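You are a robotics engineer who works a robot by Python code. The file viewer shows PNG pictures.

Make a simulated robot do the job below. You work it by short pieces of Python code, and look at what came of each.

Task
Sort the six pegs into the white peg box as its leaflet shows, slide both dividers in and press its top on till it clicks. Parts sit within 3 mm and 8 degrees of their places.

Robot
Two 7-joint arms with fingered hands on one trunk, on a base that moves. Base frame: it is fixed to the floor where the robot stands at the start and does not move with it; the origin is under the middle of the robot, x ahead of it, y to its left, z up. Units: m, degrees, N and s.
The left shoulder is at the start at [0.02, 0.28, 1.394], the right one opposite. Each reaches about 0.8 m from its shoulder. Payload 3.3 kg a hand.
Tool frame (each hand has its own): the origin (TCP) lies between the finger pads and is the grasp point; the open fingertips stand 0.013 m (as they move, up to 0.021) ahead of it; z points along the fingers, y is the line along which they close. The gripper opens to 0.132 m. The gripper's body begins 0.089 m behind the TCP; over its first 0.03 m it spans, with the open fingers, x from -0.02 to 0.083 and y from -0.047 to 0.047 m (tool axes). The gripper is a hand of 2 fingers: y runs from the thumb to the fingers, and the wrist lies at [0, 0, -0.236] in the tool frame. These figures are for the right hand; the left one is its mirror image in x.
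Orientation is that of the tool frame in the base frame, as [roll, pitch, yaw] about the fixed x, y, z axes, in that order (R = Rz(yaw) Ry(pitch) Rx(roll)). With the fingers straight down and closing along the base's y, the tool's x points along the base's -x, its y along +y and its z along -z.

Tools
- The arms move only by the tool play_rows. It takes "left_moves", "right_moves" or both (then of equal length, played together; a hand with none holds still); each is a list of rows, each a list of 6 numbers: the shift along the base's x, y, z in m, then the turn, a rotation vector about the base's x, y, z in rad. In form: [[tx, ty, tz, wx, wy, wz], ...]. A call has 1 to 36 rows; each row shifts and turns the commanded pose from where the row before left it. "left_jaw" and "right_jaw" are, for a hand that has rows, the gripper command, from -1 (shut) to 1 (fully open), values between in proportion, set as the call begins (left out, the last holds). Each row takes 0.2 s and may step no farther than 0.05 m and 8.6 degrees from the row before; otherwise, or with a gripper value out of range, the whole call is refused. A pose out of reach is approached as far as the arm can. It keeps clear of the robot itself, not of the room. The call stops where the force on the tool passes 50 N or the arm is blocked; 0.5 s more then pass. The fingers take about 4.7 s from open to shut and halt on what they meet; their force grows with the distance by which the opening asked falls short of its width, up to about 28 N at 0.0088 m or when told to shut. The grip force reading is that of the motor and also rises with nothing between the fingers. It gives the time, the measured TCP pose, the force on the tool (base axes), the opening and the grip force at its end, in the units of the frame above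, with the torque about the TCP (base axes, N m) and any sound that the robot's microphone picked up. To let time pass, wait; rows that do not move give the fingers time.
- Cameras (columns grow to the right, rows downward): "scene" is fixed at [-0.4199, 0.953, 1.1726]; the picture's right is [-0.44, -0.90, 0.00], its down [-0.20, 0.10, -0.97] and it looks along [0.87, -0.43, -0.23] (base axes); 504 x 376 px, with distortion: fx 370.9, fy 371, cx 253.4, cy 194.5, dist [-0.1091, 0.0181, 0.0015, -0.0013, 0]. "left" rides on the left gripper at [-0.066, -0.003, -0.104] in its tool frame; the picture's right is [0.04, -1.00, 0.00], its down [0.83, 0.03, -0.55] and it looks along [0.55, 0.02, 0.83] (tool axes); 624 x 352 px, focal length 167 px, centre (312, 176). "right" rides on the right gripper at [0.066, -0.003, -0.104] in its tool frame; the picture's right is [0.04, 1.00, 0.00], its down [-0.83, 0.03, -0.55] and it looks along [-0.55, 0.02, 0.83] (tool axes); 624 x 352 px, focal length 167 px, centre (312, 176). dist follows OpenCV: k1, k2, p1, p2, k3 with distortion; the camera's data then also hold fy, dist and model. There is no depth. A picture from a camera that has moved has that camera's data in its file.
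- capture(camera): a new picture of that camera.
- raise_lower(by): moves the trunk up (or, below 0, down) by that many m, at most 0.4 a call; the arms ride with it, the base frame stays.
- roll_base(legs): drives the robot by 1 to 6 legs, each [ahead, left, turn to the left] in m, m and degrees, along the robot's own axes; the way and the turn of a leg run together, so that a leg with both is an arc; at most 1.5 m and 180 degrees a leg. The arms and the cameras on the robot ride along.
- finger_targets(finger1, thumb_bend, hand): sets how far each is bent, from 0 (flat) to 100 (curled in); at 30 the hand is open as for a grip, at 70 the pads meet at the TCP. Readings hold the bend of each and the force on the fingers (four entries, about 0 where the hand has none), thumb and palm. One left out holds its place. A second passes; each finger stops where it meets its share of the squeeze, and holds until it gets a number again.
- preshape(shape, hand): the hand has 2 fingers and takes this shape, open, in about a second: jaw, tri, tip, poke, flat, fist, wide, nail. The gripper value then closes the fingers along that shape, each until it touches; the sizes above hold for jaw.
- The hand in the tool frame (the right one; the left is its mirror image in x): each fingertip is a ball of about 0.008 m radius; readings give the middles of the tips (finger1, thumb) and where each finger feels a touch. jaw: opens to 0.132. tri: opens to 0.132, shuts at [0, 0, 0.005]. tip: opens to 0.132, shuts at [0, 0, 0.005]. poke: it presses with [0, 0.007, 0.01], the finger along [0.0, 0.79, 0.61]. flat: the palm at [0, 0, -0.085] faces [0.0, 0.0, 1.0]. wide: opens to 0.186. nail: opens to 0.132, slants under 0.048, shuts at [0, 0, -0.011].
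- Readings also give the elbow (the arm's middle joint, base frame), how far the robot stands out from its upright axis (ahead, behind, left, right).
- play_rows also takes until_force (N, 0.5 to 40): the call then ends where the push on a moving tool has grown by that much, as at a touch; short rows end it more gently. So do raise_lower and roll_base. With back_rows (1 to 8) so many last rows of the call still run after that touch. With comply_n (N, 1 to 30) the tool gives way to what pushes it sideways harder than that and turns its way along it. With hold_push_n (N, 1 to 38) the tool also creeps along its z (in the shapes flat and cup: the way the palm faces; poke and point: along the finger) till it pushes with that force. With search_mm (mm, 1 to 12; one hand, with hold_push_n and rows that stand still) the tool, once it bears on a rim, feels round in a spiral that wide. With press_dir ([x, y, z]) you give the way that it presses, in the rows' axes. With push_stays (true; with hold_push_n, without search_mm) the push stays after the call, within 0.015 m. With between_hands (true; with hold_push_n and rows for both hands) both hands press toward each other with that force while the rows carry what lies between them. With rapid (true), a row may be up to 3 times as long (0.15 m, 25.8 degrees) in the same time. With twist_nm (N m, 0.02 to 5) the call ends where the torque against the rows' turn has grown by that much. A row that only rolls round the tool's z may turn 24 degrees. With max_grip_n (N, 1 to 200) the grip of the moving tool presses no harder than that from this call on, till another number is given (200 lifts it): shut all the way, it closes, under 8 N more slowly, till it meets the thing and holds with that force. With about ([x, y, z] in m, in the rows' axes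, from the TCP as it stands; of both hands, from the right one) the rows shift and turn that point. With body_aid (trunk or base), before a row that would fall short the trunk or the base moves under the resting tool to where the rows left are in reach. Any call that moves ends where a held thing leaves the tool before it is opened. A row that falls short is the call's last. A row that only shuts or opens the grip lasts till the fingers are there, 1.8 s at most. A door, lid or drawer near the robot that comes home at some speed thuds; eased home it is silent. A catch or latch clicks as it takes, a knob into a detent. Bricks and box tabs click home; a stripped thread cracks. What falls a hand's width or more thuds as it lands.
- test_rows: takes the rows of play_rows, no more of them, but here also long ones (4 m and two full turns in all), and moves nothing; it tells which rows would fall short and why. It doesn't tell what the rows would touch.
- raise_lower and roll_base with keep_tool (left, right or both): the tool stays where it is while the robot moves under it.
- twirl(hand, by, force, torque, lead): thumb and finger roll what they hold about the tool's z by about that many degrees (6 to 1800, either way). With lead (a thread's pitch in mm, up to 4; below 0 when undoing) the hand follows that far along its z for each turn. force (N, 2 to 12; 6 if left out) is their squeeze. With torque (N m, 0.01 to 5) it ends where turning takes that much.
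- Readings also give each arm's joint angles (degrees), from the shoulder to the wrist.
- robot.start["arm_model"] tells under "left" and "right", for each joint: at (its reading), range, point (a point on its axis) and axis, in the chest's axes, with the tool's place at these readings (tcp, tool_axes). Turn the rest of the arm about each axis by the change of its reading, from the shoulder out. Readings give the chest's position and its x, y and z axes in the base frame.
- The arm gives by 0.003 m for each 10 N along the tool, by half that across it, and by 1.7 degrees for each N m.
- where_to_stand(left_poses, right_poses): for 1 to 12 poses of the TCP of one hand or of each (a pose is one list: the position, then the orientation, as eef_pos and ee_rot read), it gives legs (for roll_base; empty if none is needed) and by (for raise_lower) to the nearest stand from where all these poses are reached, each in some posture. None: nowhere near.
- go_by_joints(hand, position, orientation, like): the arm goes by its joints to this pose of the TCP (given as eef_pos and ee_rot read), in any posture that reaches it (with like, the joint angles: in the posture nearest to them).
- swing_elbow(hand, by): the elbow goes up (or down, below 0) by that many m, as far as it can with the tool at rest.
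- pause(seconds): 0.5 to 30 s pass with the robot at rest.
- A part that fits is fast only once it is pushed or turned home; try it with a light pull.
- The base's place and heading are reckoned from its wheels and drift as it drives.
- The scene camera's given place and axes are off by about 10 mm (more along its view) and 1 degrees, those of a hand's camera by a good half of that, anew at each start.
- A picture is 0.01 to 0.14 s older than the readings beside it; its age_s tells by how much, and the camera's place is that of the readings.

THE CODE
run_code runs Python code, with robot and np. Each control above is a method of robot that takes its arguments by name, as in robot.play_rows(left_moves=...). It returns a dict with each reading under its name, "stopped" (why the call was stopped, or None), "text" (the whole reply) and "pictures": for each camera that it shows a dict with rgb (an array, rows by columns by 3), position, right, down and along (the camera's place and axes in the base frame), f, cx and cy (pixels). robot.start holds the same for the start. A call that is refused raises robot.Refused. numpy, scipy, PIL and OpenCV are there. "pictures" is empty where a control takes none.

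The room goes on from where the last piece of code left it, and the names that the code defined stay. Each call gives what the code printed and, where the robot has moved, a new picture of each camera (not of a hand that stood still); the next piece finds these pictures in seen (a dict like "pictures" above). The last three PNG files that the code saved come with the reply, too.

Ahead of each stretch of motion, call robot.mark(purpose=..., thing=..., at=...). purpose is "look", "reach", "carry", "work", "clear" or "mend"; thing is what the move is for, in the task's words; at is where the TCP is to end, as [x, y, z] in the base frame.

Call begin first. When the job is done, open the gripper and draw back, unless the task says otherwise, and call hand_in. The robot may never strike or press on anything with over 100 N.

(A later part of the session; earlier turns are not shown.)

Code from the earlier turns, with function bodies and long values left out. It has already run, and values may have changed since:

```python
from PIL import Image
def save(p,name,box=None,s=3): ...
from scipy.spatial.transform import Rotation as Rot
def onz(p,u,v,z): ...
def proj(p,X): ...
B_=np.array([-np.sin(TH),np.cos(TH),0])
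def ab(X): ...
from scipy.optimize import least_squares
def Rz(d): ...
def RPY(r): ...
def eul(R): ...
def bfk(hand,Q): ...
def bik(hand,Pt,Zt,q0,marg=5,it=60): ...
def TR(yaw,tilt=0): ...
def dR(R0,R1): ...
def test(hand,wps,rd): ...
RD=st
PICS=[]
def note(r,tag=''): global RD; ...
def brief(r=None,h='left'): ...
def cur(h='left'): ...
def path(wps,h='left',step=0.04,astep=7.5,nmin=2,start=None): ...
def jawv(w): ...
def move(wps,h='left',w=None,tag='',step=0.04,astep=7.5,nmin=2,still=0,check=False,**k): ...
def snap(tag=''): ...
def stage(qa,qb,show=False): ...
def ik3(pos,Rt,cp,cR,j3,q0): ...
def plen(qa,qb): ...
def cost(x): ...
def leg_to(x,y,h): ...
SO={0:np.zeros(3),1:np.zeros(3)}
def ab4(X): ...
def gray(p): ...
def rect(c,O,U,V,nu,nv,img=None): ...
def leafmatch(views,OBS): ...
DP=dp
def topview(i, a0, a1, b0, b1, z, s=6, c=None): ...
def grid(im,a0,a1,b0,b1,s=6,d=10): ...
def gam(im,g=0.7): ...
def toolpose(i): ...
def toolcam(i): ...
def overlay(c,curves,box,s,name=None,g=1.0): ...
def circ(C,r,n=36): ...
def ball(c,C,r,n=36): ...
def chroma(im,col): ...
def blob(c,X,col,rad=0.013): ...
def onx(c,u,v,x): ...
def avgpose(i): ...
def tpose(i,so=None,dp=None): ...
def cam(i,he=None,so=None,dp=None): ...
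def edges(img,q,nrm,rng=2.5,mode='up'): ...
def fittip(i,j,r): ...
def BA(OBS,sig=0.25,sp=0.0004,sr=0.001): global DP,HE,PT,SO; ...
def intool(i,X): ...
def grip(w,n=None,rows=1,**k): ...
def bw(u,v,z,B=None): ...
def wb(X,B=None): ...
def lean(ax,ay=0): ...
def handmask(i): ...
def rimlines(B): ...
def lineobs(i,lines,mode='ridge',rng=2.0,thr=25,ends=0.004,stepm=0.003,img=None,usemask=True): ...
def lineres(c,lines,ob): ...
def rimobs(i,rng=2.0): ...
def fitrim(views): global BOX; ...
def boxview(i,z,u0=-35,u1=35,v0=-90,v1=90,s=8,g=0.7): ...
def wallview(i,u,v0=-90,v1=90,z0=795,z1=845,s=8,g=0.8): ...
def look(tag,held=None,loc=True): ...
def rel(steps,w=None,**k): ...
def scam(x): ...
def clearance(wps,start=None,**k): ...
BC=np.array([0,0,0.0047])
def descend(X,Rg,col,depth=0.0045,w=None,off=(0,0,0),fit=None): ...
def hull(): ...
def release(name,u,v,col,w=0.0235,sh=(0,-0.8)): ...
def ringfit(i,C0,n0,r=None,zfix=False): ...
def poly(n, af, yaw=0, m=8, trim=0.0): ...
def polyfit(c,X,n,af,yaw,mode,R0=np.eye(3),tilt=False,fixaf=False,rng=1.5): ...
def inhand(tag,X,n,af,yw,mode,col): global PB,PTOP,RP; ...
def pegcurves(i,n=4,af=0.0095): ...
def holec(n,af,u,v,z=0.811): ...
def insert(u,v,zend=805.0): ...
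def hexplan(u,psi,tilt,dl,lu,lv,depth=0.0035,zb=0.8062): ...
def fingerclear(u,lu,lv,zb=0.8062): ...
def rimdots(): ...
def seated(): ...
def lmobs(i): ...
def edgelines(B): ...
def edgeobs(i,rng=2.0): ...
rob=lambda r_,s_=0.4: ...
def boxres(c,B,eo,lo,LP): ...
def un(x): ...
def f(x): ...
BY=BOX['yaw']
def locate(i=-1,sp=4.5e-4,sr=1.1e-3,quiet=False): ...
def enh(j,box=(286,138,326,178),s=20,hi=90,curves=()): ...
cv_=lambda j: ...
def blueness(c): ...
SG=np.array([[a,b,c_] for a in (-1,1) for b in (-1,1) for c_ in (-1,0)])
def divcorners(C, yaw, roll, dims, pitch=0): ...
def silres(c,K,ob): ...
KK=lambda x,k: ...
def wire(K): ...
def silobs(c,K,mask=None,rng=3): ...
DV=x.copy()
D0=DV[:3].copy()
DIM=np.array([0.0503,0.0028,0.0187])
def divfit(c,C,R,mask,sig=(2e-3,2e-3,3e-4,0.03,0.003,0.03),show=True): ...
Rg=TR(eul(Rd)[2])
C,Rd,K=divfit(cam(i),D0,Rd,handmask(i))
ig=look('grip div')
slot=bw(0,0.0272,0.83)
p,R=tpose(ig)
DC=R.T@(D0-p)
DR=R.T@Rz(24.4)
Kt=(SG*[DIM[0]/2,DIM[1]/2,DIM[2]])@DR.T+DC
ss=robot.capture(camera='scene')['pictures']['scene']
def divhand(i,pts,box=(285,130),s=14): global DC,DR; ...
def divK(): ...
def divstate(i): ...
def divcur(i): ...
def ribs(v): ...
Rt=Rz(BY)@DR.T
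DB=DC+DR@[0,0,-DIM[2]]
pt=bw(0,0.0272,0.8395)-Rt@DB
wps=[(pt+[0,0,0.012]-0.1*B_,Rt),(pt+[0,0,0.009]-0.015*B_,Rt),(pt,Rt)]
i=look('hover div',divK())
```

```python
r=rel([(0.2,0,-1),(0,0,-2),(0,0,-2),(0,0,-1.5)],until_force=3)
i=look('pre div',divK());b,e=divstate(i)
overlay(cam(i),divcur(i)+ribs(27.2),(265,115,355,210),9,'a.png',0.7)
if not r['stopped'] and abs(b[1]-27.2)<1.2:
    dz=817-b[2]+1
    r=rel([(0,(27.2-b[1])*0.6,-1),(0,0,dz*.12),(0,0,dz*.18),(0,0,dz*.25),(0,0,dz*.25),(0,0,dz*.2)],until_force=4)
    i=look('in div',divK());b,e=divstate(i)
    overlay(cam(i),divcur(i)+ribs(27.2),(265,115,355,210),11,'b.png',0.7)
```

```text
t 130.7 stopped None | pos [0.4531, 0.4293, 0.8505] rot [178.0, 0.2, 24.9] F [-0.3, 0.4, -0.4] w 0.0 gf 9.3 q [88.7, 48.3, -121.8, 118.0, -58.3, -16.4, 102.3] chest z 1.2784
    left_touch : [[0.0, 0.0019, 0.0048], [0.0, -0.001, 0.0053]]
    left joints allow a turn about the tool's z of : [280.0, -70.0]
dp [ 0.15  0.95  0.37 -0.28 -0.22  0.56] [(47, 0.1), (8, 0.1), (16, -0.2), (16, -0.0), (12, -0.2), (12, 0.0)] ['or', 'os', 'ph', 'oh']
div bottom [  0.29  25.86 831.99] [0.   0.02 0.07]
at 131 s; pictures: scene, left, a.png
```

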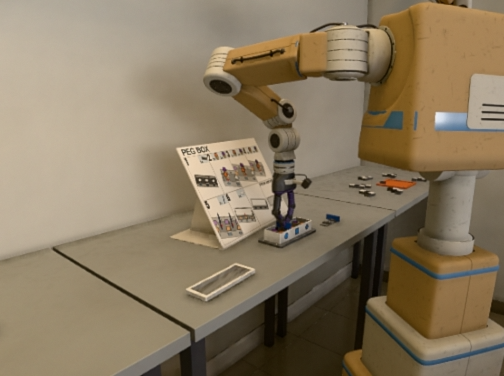

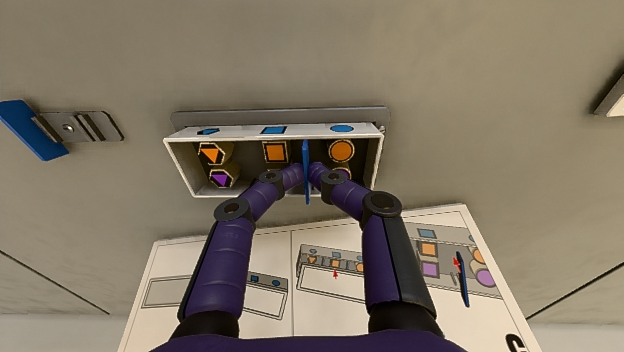

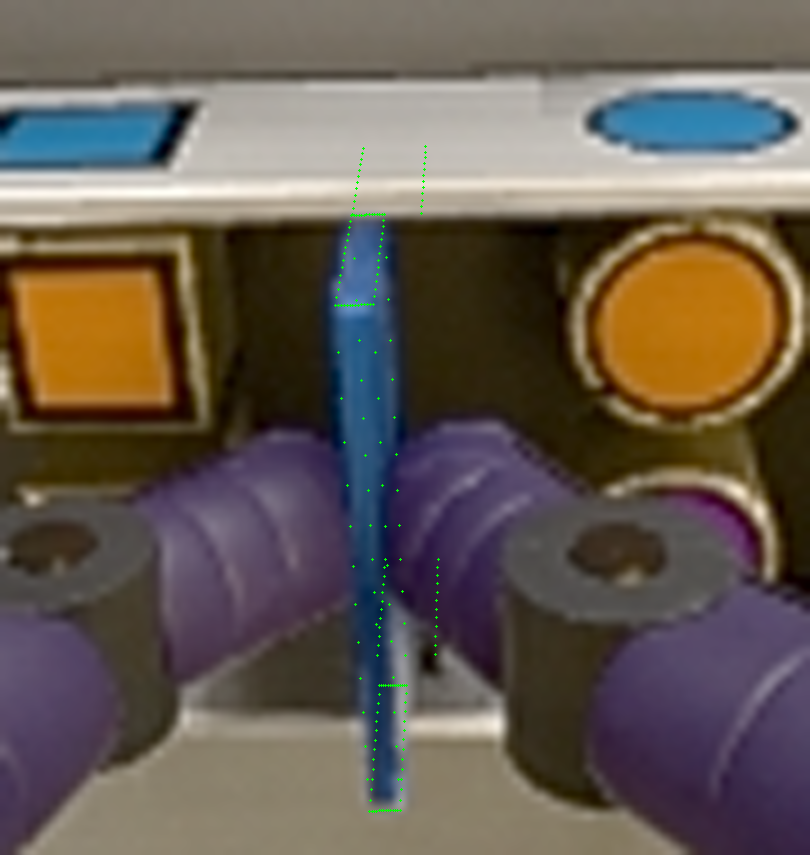

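```python
r=rel([(0,0.5,-0.4),(0,0.4,-0.5)])
i=look('pre div',divK());b,e=divstate(i)
overlay(cam(i),divcur(i)+ribs(27.1),(265,115,355,210),9,'a.png',0.7)
if abs(b[1]-27.05)<0.6:
    dz=817-b[2]
    r=rel([(0,0,dz*.1),(0,0,dz*.12),(0,0,dz*.15),(0,0,dz*.23),(0,0,dz*.23),(0,0,dz*.17)],until_force=4)
    i=look('in div',divK());b,e=divstate(i)
    overlay(cam(i),divcur(i)+ribs(27.1),(265,115,355,210),11,'b.png',0.7)
```

```text
t 131.3 stopped None | pos [0.4528, 0.4298, 0.8493] rot [178.0, 0.2, 24.9] F [0.2, -0.7, -0.1] w 0.0 gf 9.5 q [88.6, 48.4, -121.8, 118.1, -58.2, -16.5, 102.2] chest z 1.2784
    left_touch : [[-0.0001, 0.0017, 0.0045], [0.0003, -0.0008, 0.0048]]
    left joints allow a turn about the tool's z of : [280.0, -70.0]
dp [-0.12  0.78  0.35 -0.33 -0.23  0.44] [(50, 0.1), (7, 0.0), (16, -0.2), (16, 0.0), (11, -0.3), (12, 0.0)] ['or', 'os', 'ph', 'oh']
div bottom [ -0.01  26.94 831.49] [-0.02 -0.01  0.06]
t 132.9 stopped None | pos [0.452, 0.4314, 0.8361] rot [178.0, 0.2, 24.9] F [0.1, -0.2, 0.6] w 0.0 gf 9.8 q [86.1, 47.8, -122.1, 115.7, -56.3, -17.7, 100.3] chest z 1.2784
    left_touch : [[0.0001, 0.0015, 0.0049], [0.0003, -0.0009, 0.0043]]
    left joints allow a turn about the tool's z of : [270.0, -70.0]
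dp [ 0.44  0.38 -0.31 -0.35 -0.1   1.07] [(49, 0.1), (14, 0.3), (16, -0.2), (16, 0.1), (9, -0.0), (9, -0.2)] ['ph', 'oh']
div bottom [ -0.04  27.18 816.77] [0.05 0.08 0.1 ]
at 133 s; pictures: scene, left, a.png, b.png
```

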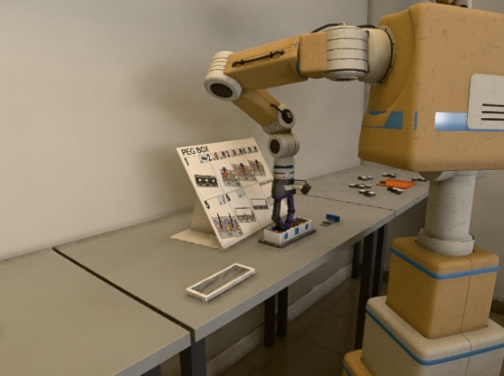

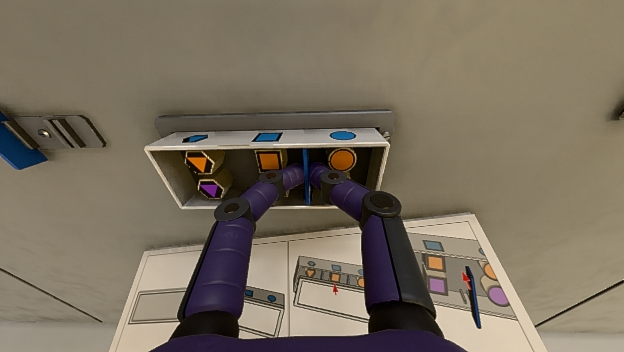

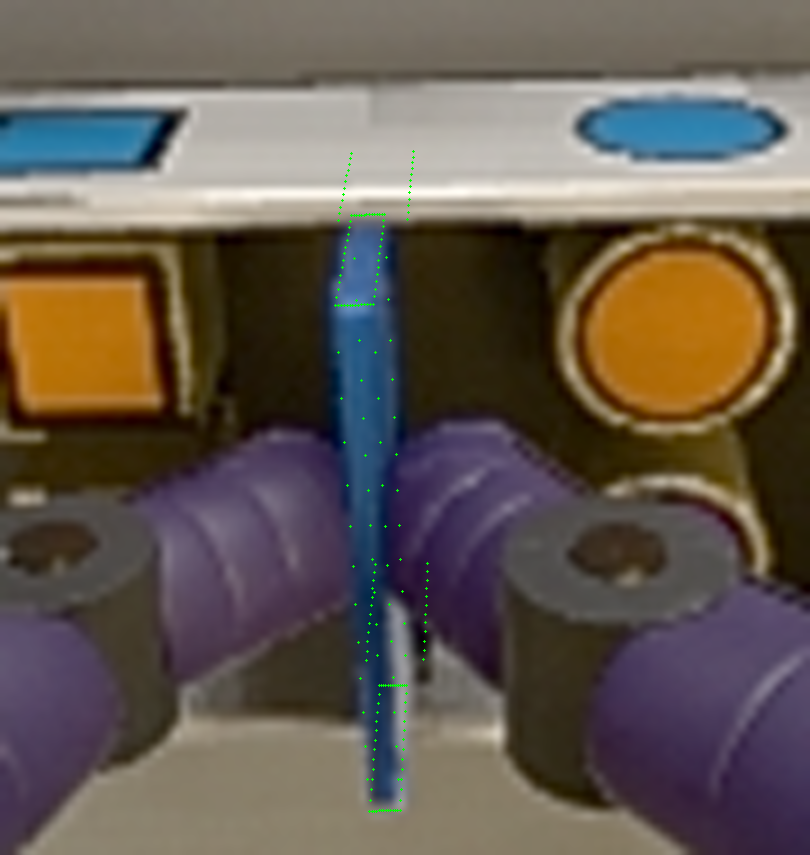

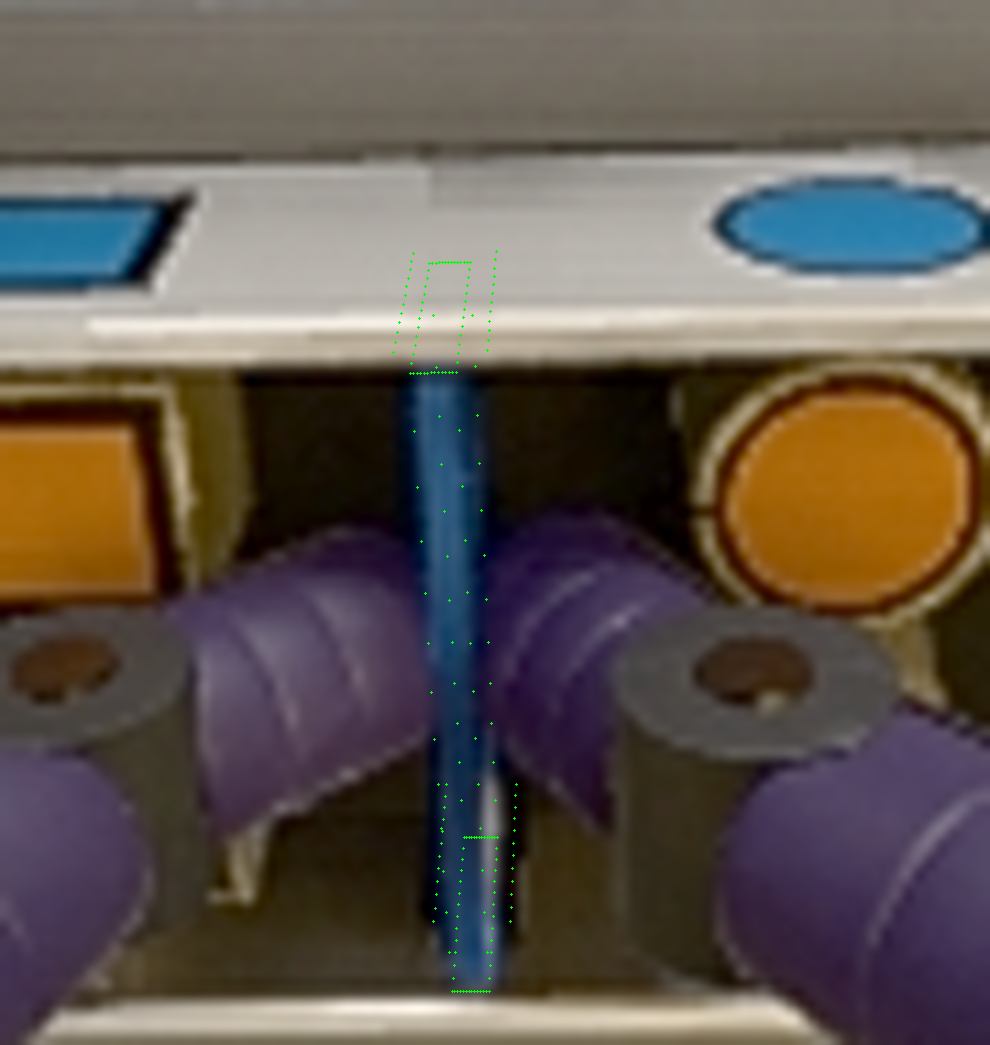

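```python
p,R=tpose(-1);robot.mark(purpose='clear',thing='first divider',at=(p+[0,0,0.035]).tolist())
r=rel([(0,0.2,0.3),(0,0.3,0.7),(0,0,1.0),(0,0,0)],w=0.006);print(r['left_fingertips'],r['left_finger forces'])
i=look('rel div',divK())
def seatdiv(v): return wire(divcorners(bw(0,v/1e3,0.8112+DIM[2]),BY,0,DIM))
overlay(cam(i),seatdiv(27.1),(265,115,355,210),11,'b.png',0.7);
```

```text
t 134.5 stopped None | pos [0.4523, 0.431, 0.8365] rot [178.0, 0.2, 24.9] F [0.1, 0.4, 0.3] w 0.0053 gf 0.1 q [86.4, 48.1, -122.0, 116.1, -56.5, -17.6, 100.4] chest z 1.2784
    left_touch : [[-0.0016, 0.0213, 0.0059], None]
    left joints allow a turn about the tool's z of : [270.0, -70.0]
[[0.0006, 0.012, 0.0054], [-0.0005, -0.0109, 0.0047]] [0.8, 0.0, 0.0, 0.1, 0.1, 0.0]
dp [-0.02 -0.06  0.69 -0.71 -0.28  0.89] [(49, 0.1), (15, 0.1), (16, -0.2), (16, 0.0), (8, -0.3), (9, 0.2)] ['ph', 'oh']
at 135 s; pictures: scene, left, b.png
```

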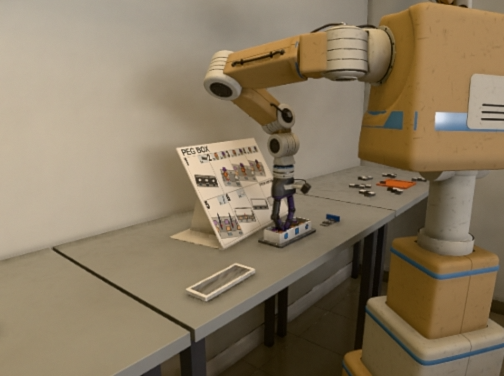

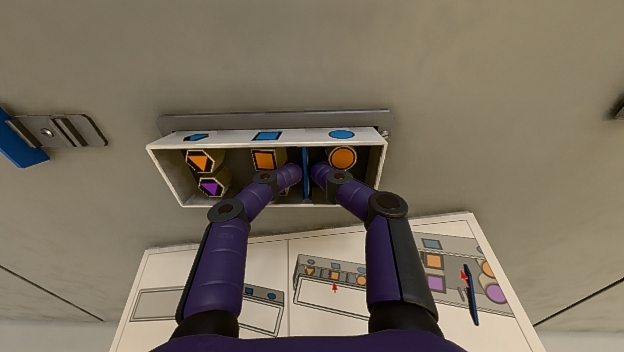

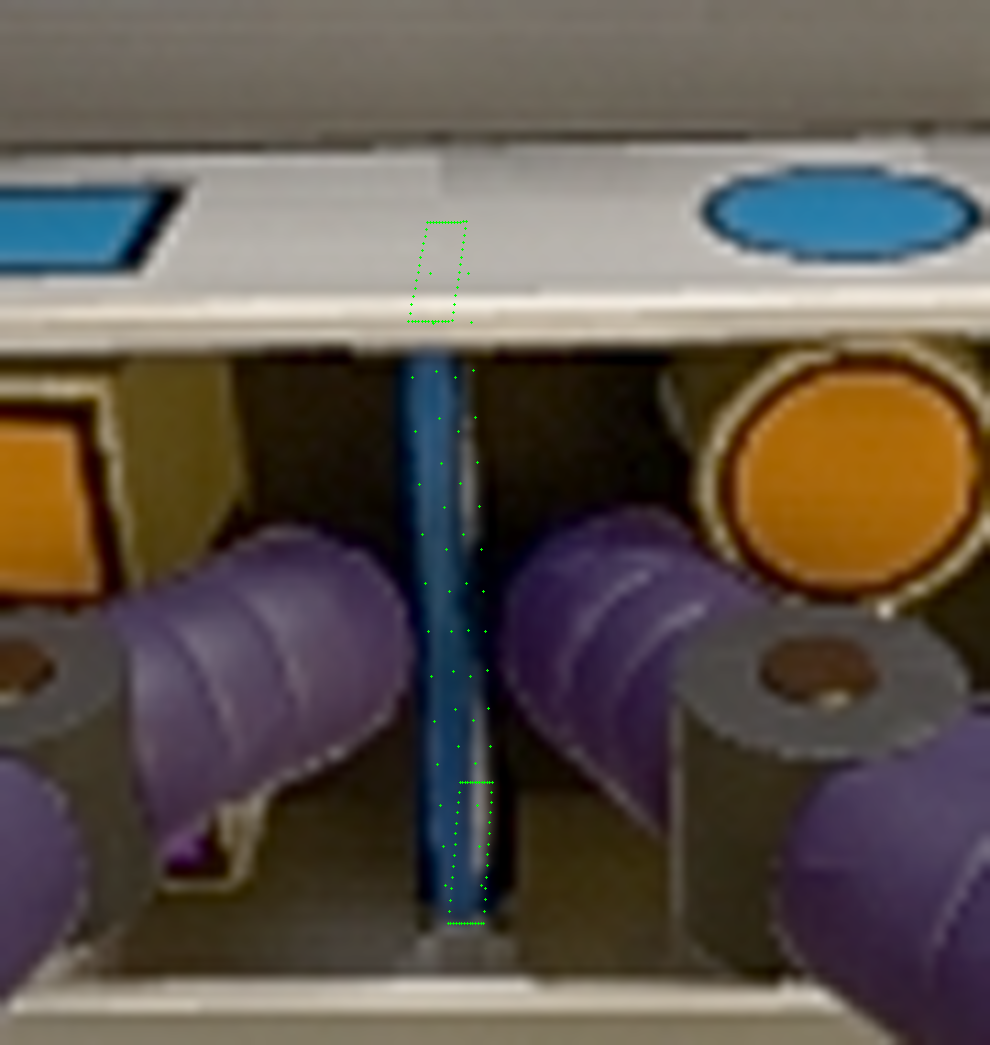

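```python
def pegcheck(i):
    c=cam(i);print({k:wb(onz(c,*uv,0.8292))[:2].round(1).tolist() for k,uv in lmobs(i).items()})
rel([(0,0,4),(0,0,10),(0,0,14)])
i=look('above div');pegcheck(i)
overlay(cam(i),seatdiv(27.1)+seated(),(190,105,390,205),8,'b.png',0.7)
D1=DV[5:8].copy();robot.mark(purpose='reach',thing='second divider',at=D1.tolist())
Rg=TR(24.8)
r=move([(D1+[0,0,0.045]+0.02*B_,Rg),(D1+[0,0,0.03],Rg)],w=0.016,step=0.035,start=tpose(i),check=True,still=1)
i=look('over div');pegcheck(i);print(intool(i,D1))
overlay(cam(i),wire(KK(DV,1))+seatdiv(27.1)+seated(),(265,100,624,220),4,'a.png');
```

```text
t 135.5 stopped None | pos [0.4531, 0.4325, 0.8652] rot [177.8, 0.0, 25.0] F [0.1, 0.4, 0.4] w 0.0057 gf 0.1 q [92.0, 49.2, -122.4, 120.6, -59.7, -15.0, 104.0] chest z 1.278
    left joints allow a turn about the tool's z of : [280.0, -70.0]
dp [ 0.04 -0.31  0.16 -0.32 -0.12  0.53] [(52, 0.1), (10, 0.1), (16, -0.1), (16, -0.1), (13, 0.1), (13, 0.1)] ['or', 'os', 'ph', 'oh']
{'or': [-12.6, 54.2], 'os': [-12.4, -0.0], 'ph': [12.6, -54.2], 'oh': [-12.5, -53.9]}
t 138.4 stopped None | pos [0.5293, 0.1905, 0.8511] rot [-179.9, 0.3, 24.6] F [-0.3, -0.1, 0.0] w 0.0147 gf 0.0 q [85.5, -2.5, -116.2, 63.8, -64.1, 6.7, 105.8] chest z 1.2805
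    left joints allow a turn about the tool's z of : [300.0, -80.0]
dp [ 0.24 -0.4   0.56  1.02  0.23  1.18] [(39, 0.1), (52, -0.0), (16, 0.1), (16, -0.6), (2, 0.1), (1, -1.0)] ['pr', 'ps', 'os', 'ph', 'oh']
{'pr': [12.9, 54.2], 'ps': [12.6, 0.4], 'os': [-12.5, -0.0], 'ph': [12.5, -54.0], 'oh': [-12.6, -54.0]}
[ 2.07 -1.53 29.44]
at 138 s; pictures: scene, left, b.png, a.png
```

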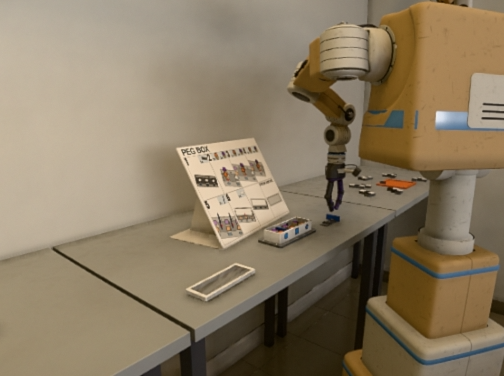

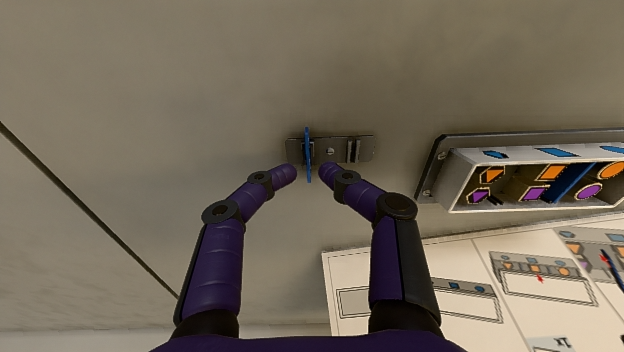

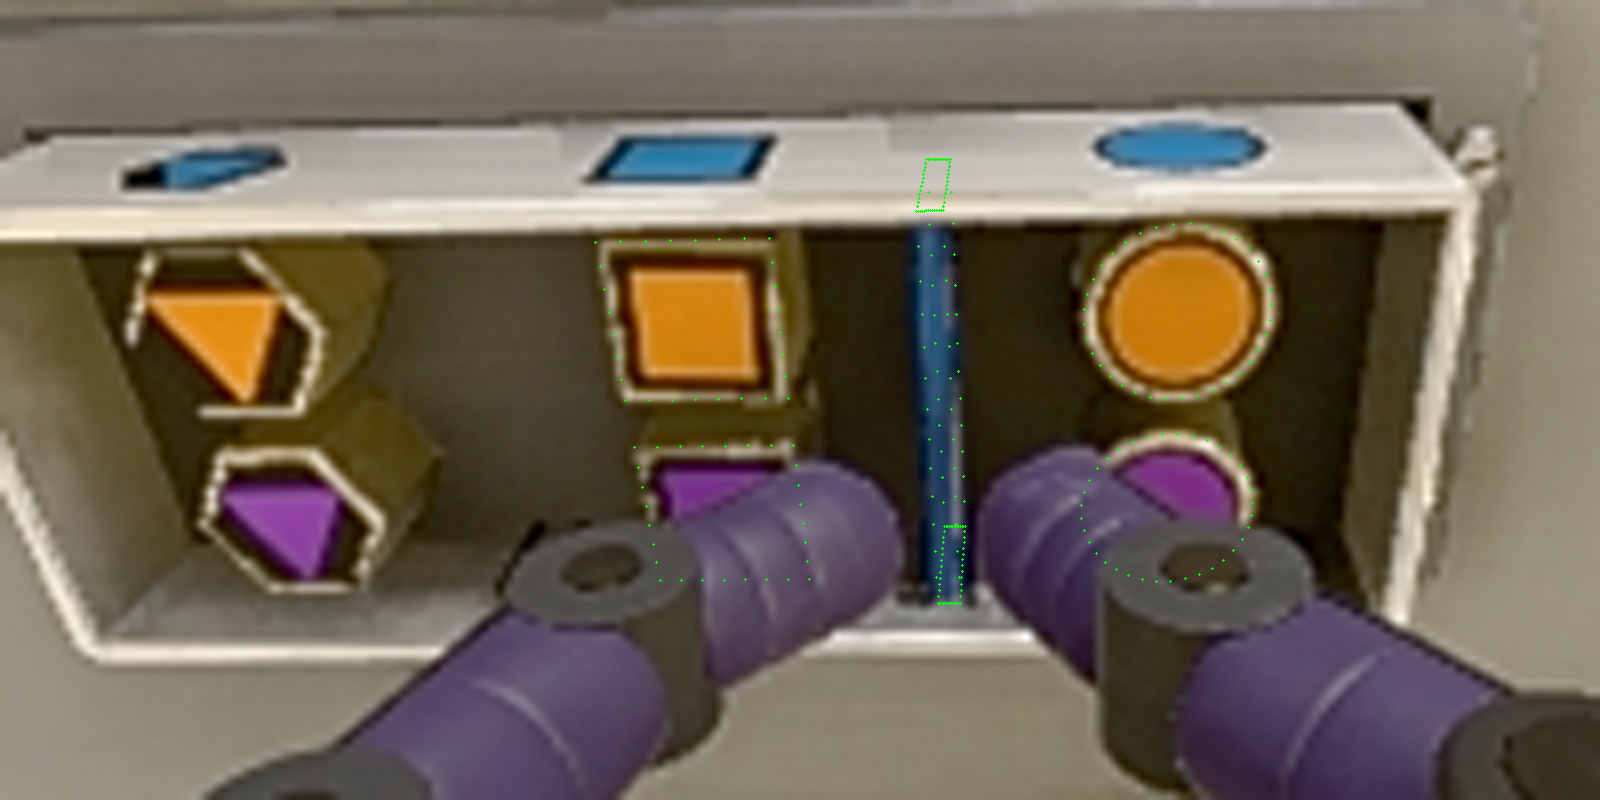

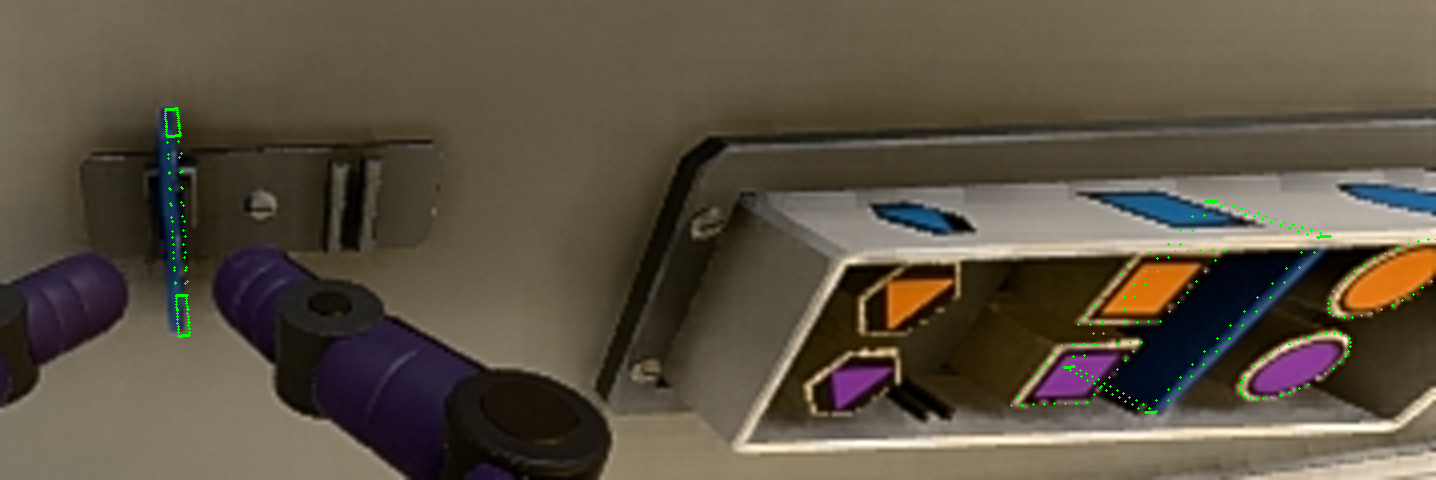

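```python
C=D1-0.0005*B_
r=move([(C-[0,0,0.004]-Rg@BC,Rg)],step=0.012,start=tpose(i),still=1)
i=look('at div');e_=intool(i,C);print(e_)
assert abs(e_[0])<3 and abs(e_[1])<2 and -1.5<e_[2]<1.8
grip(0,10,rows=3)
ig=look('grip div');print(intool(ig,D1))
robot.mark(purpose='carry',thing='second divider',at=bw(0,-0.0272,0.836).tolist())
r=rel([(0,0,4),(0,0,8),(0,0,15),(2,4,15)],until_force=8)
i=look('lifted div')
p,R=tpose(ig);DC=R.T@(D1-p);DC[1]=0.0012;DR=R.T@Rz(24.6)
Image.fromarray(np.hstack([overlay(toolcam(j),wire(divK()) if j==ig else [],(285,130,335,212),14,None,0.8) for j in (i,ig)])).save('a.png')
```

```text
t 139.6 stopped None | pos [0.5301, 0.1928, 0.8257] rot [-179.9, -0.3, 24.5] F [0.6, 0.6, -0.1] w 0.0147 gf 0.0 q [81.8, -4.2, -118.3, 58.8, -61.8, 5.8, 103.7] chest z 1.2805
    left joints allow a turn about the tool's z of : [290.0, -90.0]
dp [ 0.07 -0.63 -0.12  0.28  0.39  1.4 ] [(25, -0.0), (42, 0.2), (16, -0.2), (16, 0.3), (0, nan), (0, nan)] ['ps', 'os', 'ph', 'oh']
[ 0.41 -0.14  2.12]
Traceback (most recent call last):
  File "code75", line 5, in <module>
    assert abs(e_[0])<3 and abs(e_[1])<2 and -1.5<e_[2]<1.8
           ^^^^^^^^^^^^^^^^^^^^^^^^^^^^^^^^^^^^^^^^^^^^^^^^
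AssertionError
at 140 s; pictures: scene, left
```

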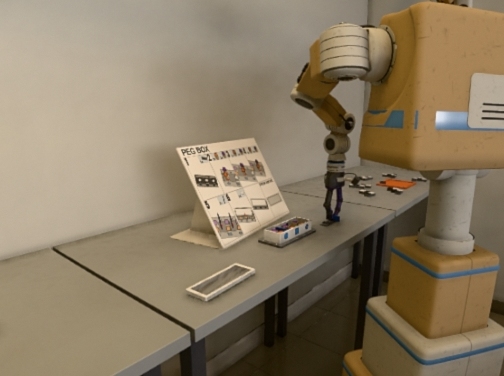

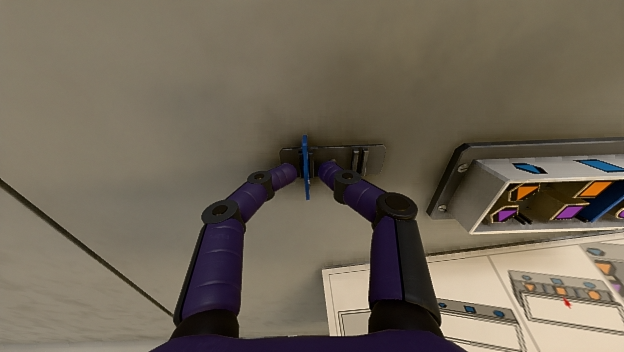

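```python
r=rel([(0,0,-1.8),(0,0,0),(0,0,0),(0,0,0)],w=0,max_grip_n=10)
ig=look('grip div');print(intool(ig,D1))
assert r['left_grip_force']>7
robot.mark(purpose='carry',thing='second divider',at=bw(0,-0.0272,0.836).tolist())
r=rel([(0,0,4),(0,0,8),(0,0,15),(2,4,15)],until_force=8)
i=look('lifted div')
p,R=tpose(ig);DC=R.T@(D1-p);DC[1]=0.0012;DR=R.T@Rz(24.6)
Image.fromarray(np.hstack([overlay(toolcam(j),wire(divK()) if j==ig else [],(285,130,335,212),14,None,0.8) for j in (i,ig)])).save('a.png')
```

```text
t 140.8 stopped None | pos [0.5297, 0.1932, 0.8237] rot [-179.9, -0.3, 24.6] F [0.6, 0.0, -0.2] w 0.0 gf 10.1 q [81.6, -4.2, -118.3, 58.8, -61.6, 5.6, 103.6] chest z 1.2805
    left_mean force : [0.11, -0.08, 0.15]
    left_touch : [[-0.0002, 0.0026, 0.0051], [0.0008, -0.0015, 0.0044]]
    right_mean force : [0.27, 0.18, -0.25]
    left joints allow a turn about the tool's z of : [290.0, -100.0]
dp [ 0.36 -0.31 -0.05 -0.09  0.3   0.62] [(24, 0.0), (41, 0.2), (16, -0.1), (16, 0.4), (0, nan), (0, nan)] ['ps', 'os', 'ph', 'oh']
[ 0.19 -0.47  0.52]
t 142.9 stopped None | pos [0.5304, 0.1972, 0.8656] rot [-179.9, -0.4, 24.7] F [0.1, -0.3, 0.6] w 0.0 gf 9.9 q [88.4, -1.0, -116.4, 68.2, -64.6, 7.0, 108.3] chest z 1.2773
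    left_touch : [[0.0003, 0.0016, 0.0051], [-0.0001, -0.0006, 0.0045]]
    left joints allow a turn about the tool's z of : [300.0, -80.0]
dp [ 0.62  0.02  0.5   0.31 -0.4   0.61] [(46, 0.0), (52, -0.1), (16, 0.0), (16, -0.5), (10, 0.2), (9, -0.6)] ['pr', 'or', 'ps', 'os', 'ph', 'oh']
at 143 s; pictures: scene, left, a.png
```

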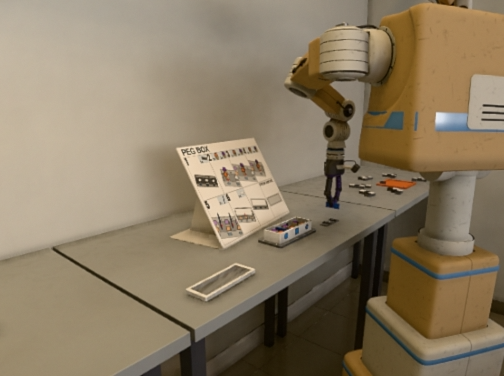

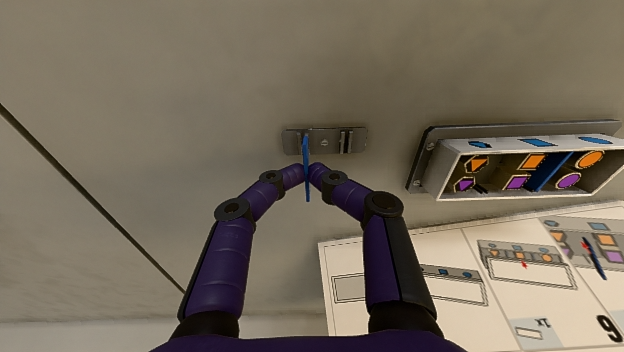

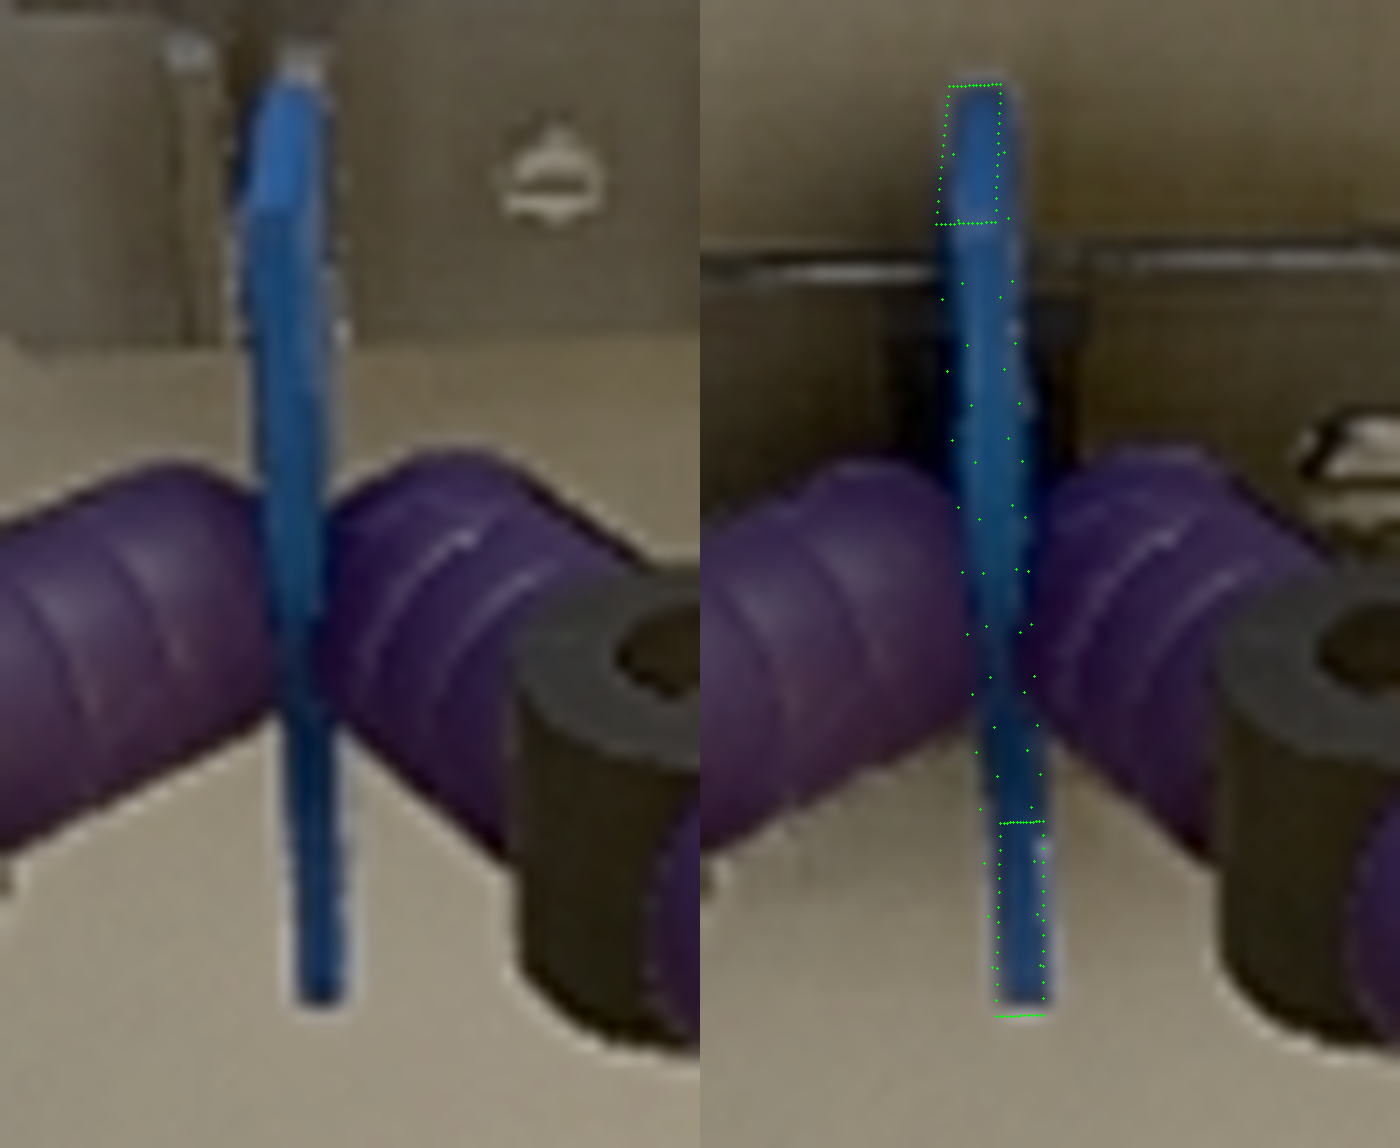

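```python
divhand(i,[(289,83),(270,218),(321,1010),(349,820)])
Rt=Rz(BY)@DR.T;DB=DC+DR@[0,0,-DIM[2]];pt=bw(0,-0.0271,0.840)-Rt@DB
wps=[(pt+[0,0,0.012]-0.1*B_,Rt),(pt+[0,0,0.009]-0.015*B_,Rt),(pt,Rt)]
r=move(wps,step=0.03,start=tpose(i),check=True,still=1)
i=look('hover div',divK());b,e=divstate(i)
overlay(cam(i),divcur(i)+ribs(-27.1),(265,115,355,210),10,'a.png',0.7)
if abs(b[0])<2.5 and abs(b[1]+27.1)<2.5 and b[2]>837:
    dz=832-b[2]+0.8
    r=rel([(0.2-b[0],-27.1-b[1],-0.8,-e[0],-e[1],-e[2]),(0,0,dz*.3),(0,0,dz*.4),(0,0,dz*.3)],until_force=3)
    i=look('pre div',divK());b,e=divstate(i)
    overlay(cam(i),divcur(i)+ribs(-27.1),(265,115,355,210),11,'b.png',0.7)
```

```text
[0.19 1.09 0.52] [178.63  -0.3    0.37] [[-0.07, 0.15], [0.06, 0.4], [-0.08, 0.43], [0.09, 0.14]]
t 145.7 stopped None | pos [0.4772, 0.3824, 0.8591] rot [178.7, 0.0, 25.1] F [0.1, 1.4, -0.1] w 0.0 gf 10.2 q [89.4, 37.3, -119.3, 111.0, -60.7, -11.8, 108.2] chest z 1.2803
    left_touch : [[0.0003, 0.0024, 0.0049], [-0.0001, -0.0009, 0.0038]]
    left joints allow a turn about the tool's z of : [280.0, -70.0]
dp [-0.3  -0.63 -0.78 -0.44 -0.28  1.08] [(50, 0.0), (9, -0.7), (12, 0.0), (13, 0.1), (16, 0.0), (16, 0.1)] ['pr', 'or', 'os', 'oh']
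div bottom [ -0.66 -27.62 838.58] [0.05 0.29 0.33]
t 146.8 stopped None | pos [0.4768, 0.3808, 0.8525] rot [178.3, -0.3, 24.7] F [0.0, -0.5, 1.0] w 0.0 gf 10.1 q [88.6, 37.5, -119.5, 110.5, -59.8, -12.7, 106.9] chest z 1.2803
    left_touch : [[0.0005, 0.0021, 0.0048], [0.0003, -0.0011, 0.0044]]
    left joints allow a turn about the tool's z of : [280.0, -70.0]
dp [ 0.2   0.19  0.35  0.26 -0.03  0.23] [(50, 0.0), (9, -0.2), (12, 0.2), (12, -0.0), (16, 0.1), (16, 0.1)] ['pr', 'or', 'os', 'oh']
div bottom [  0.29 -27.68 833.46] [-0.3   0.01 -0.16]
at 147 s; pictures: scene, left, a.png, b.png
```

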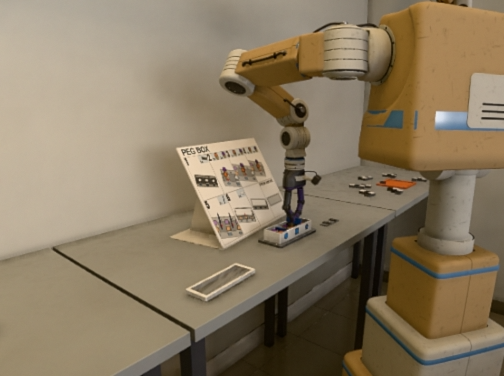

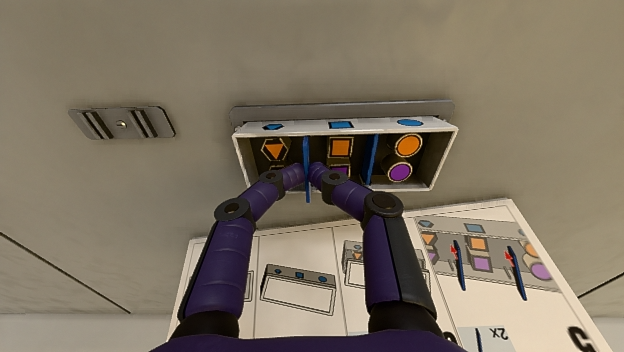

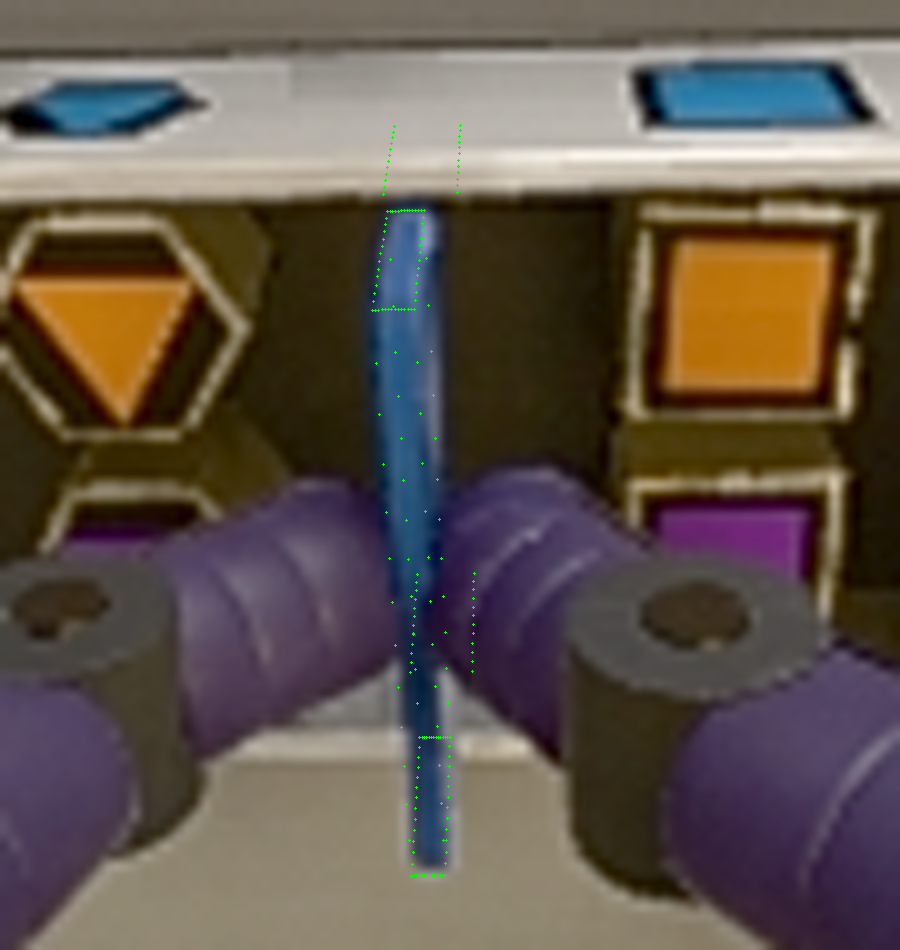

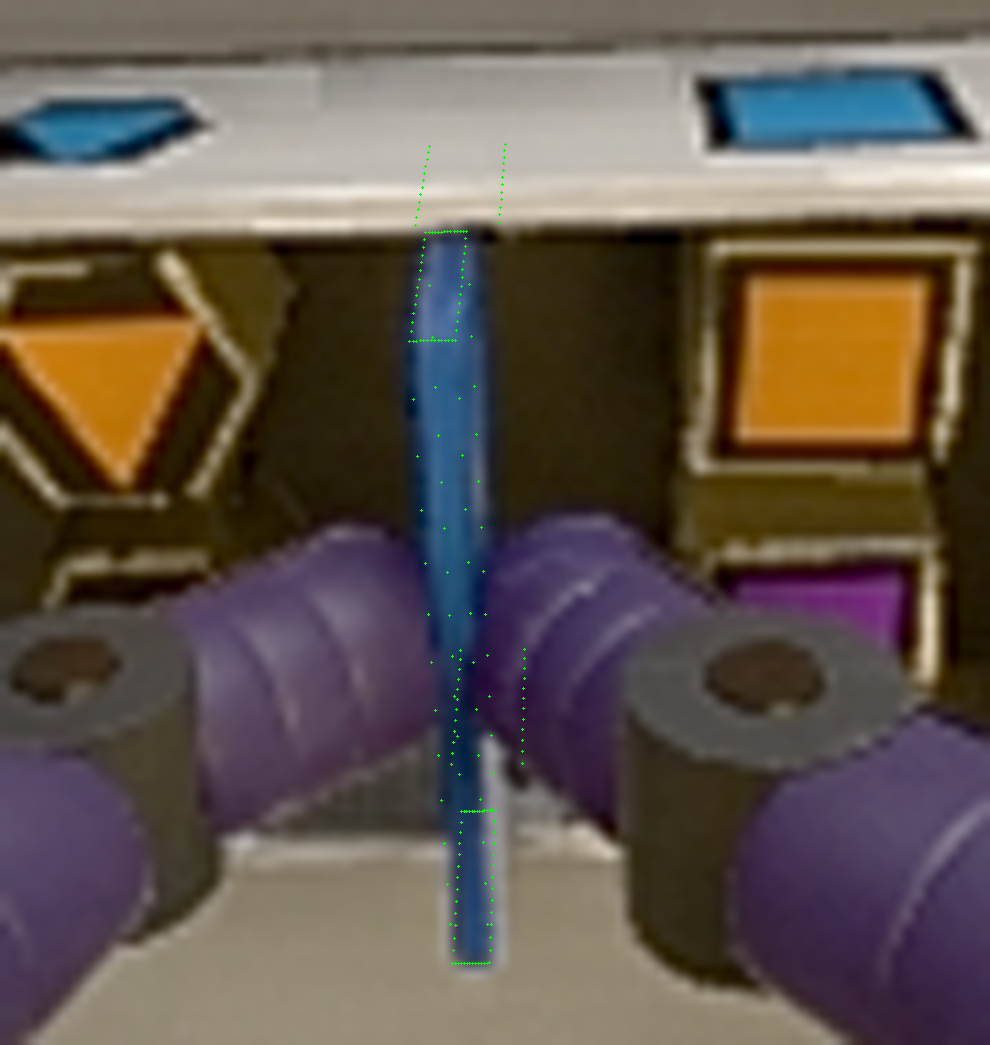

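```python
N=len(PICS)
Image.fromarray(np.hstack([overlay(toolcam(j),wire(divK()) if k else [],(294,130,320,210),15,None,0.8) for j,k in ((N-3,0),(N-2,0),(N-1,0),(N-1,1))])).save('a.png')
for j in (N-3,N-2,N-1):
    g=PICS[j]['pic']['rgb'].astype(float);print(g[197:208,306:309,0].mean(1).round(),g[133:150,303:306,2].mean(1).round())
print(RD['left_wrist_torque'])
```

```text
[ 26.  26.  27.  28.  50. 133. 139. 137. 136. 136. 136.] [ 38.  46.  60.  76.  95. 111. 116. 118. 120. 125. 126. 116.  92.  87.
  86.  86.  88.]
[ 25.  27.  27.  30.  55. 120. 116. 115. 115. 113. 112.] [134.  65.  24.  69.  83.  94. 105. 112. 113. 118. 122. 115. 104. 105.
 104. 102. 100.]
[ 23.  25.  25.  28.  34.  59. 122. 123. 123. 121. 119.] [140. 151. 113.  41.  64.  83.  84.  99. 106. 112. 119. 123. 122. 108.
 104. 102. 102.]
[0.0, 0.03, 0.04]
at 147 s; pictures: a.png
```

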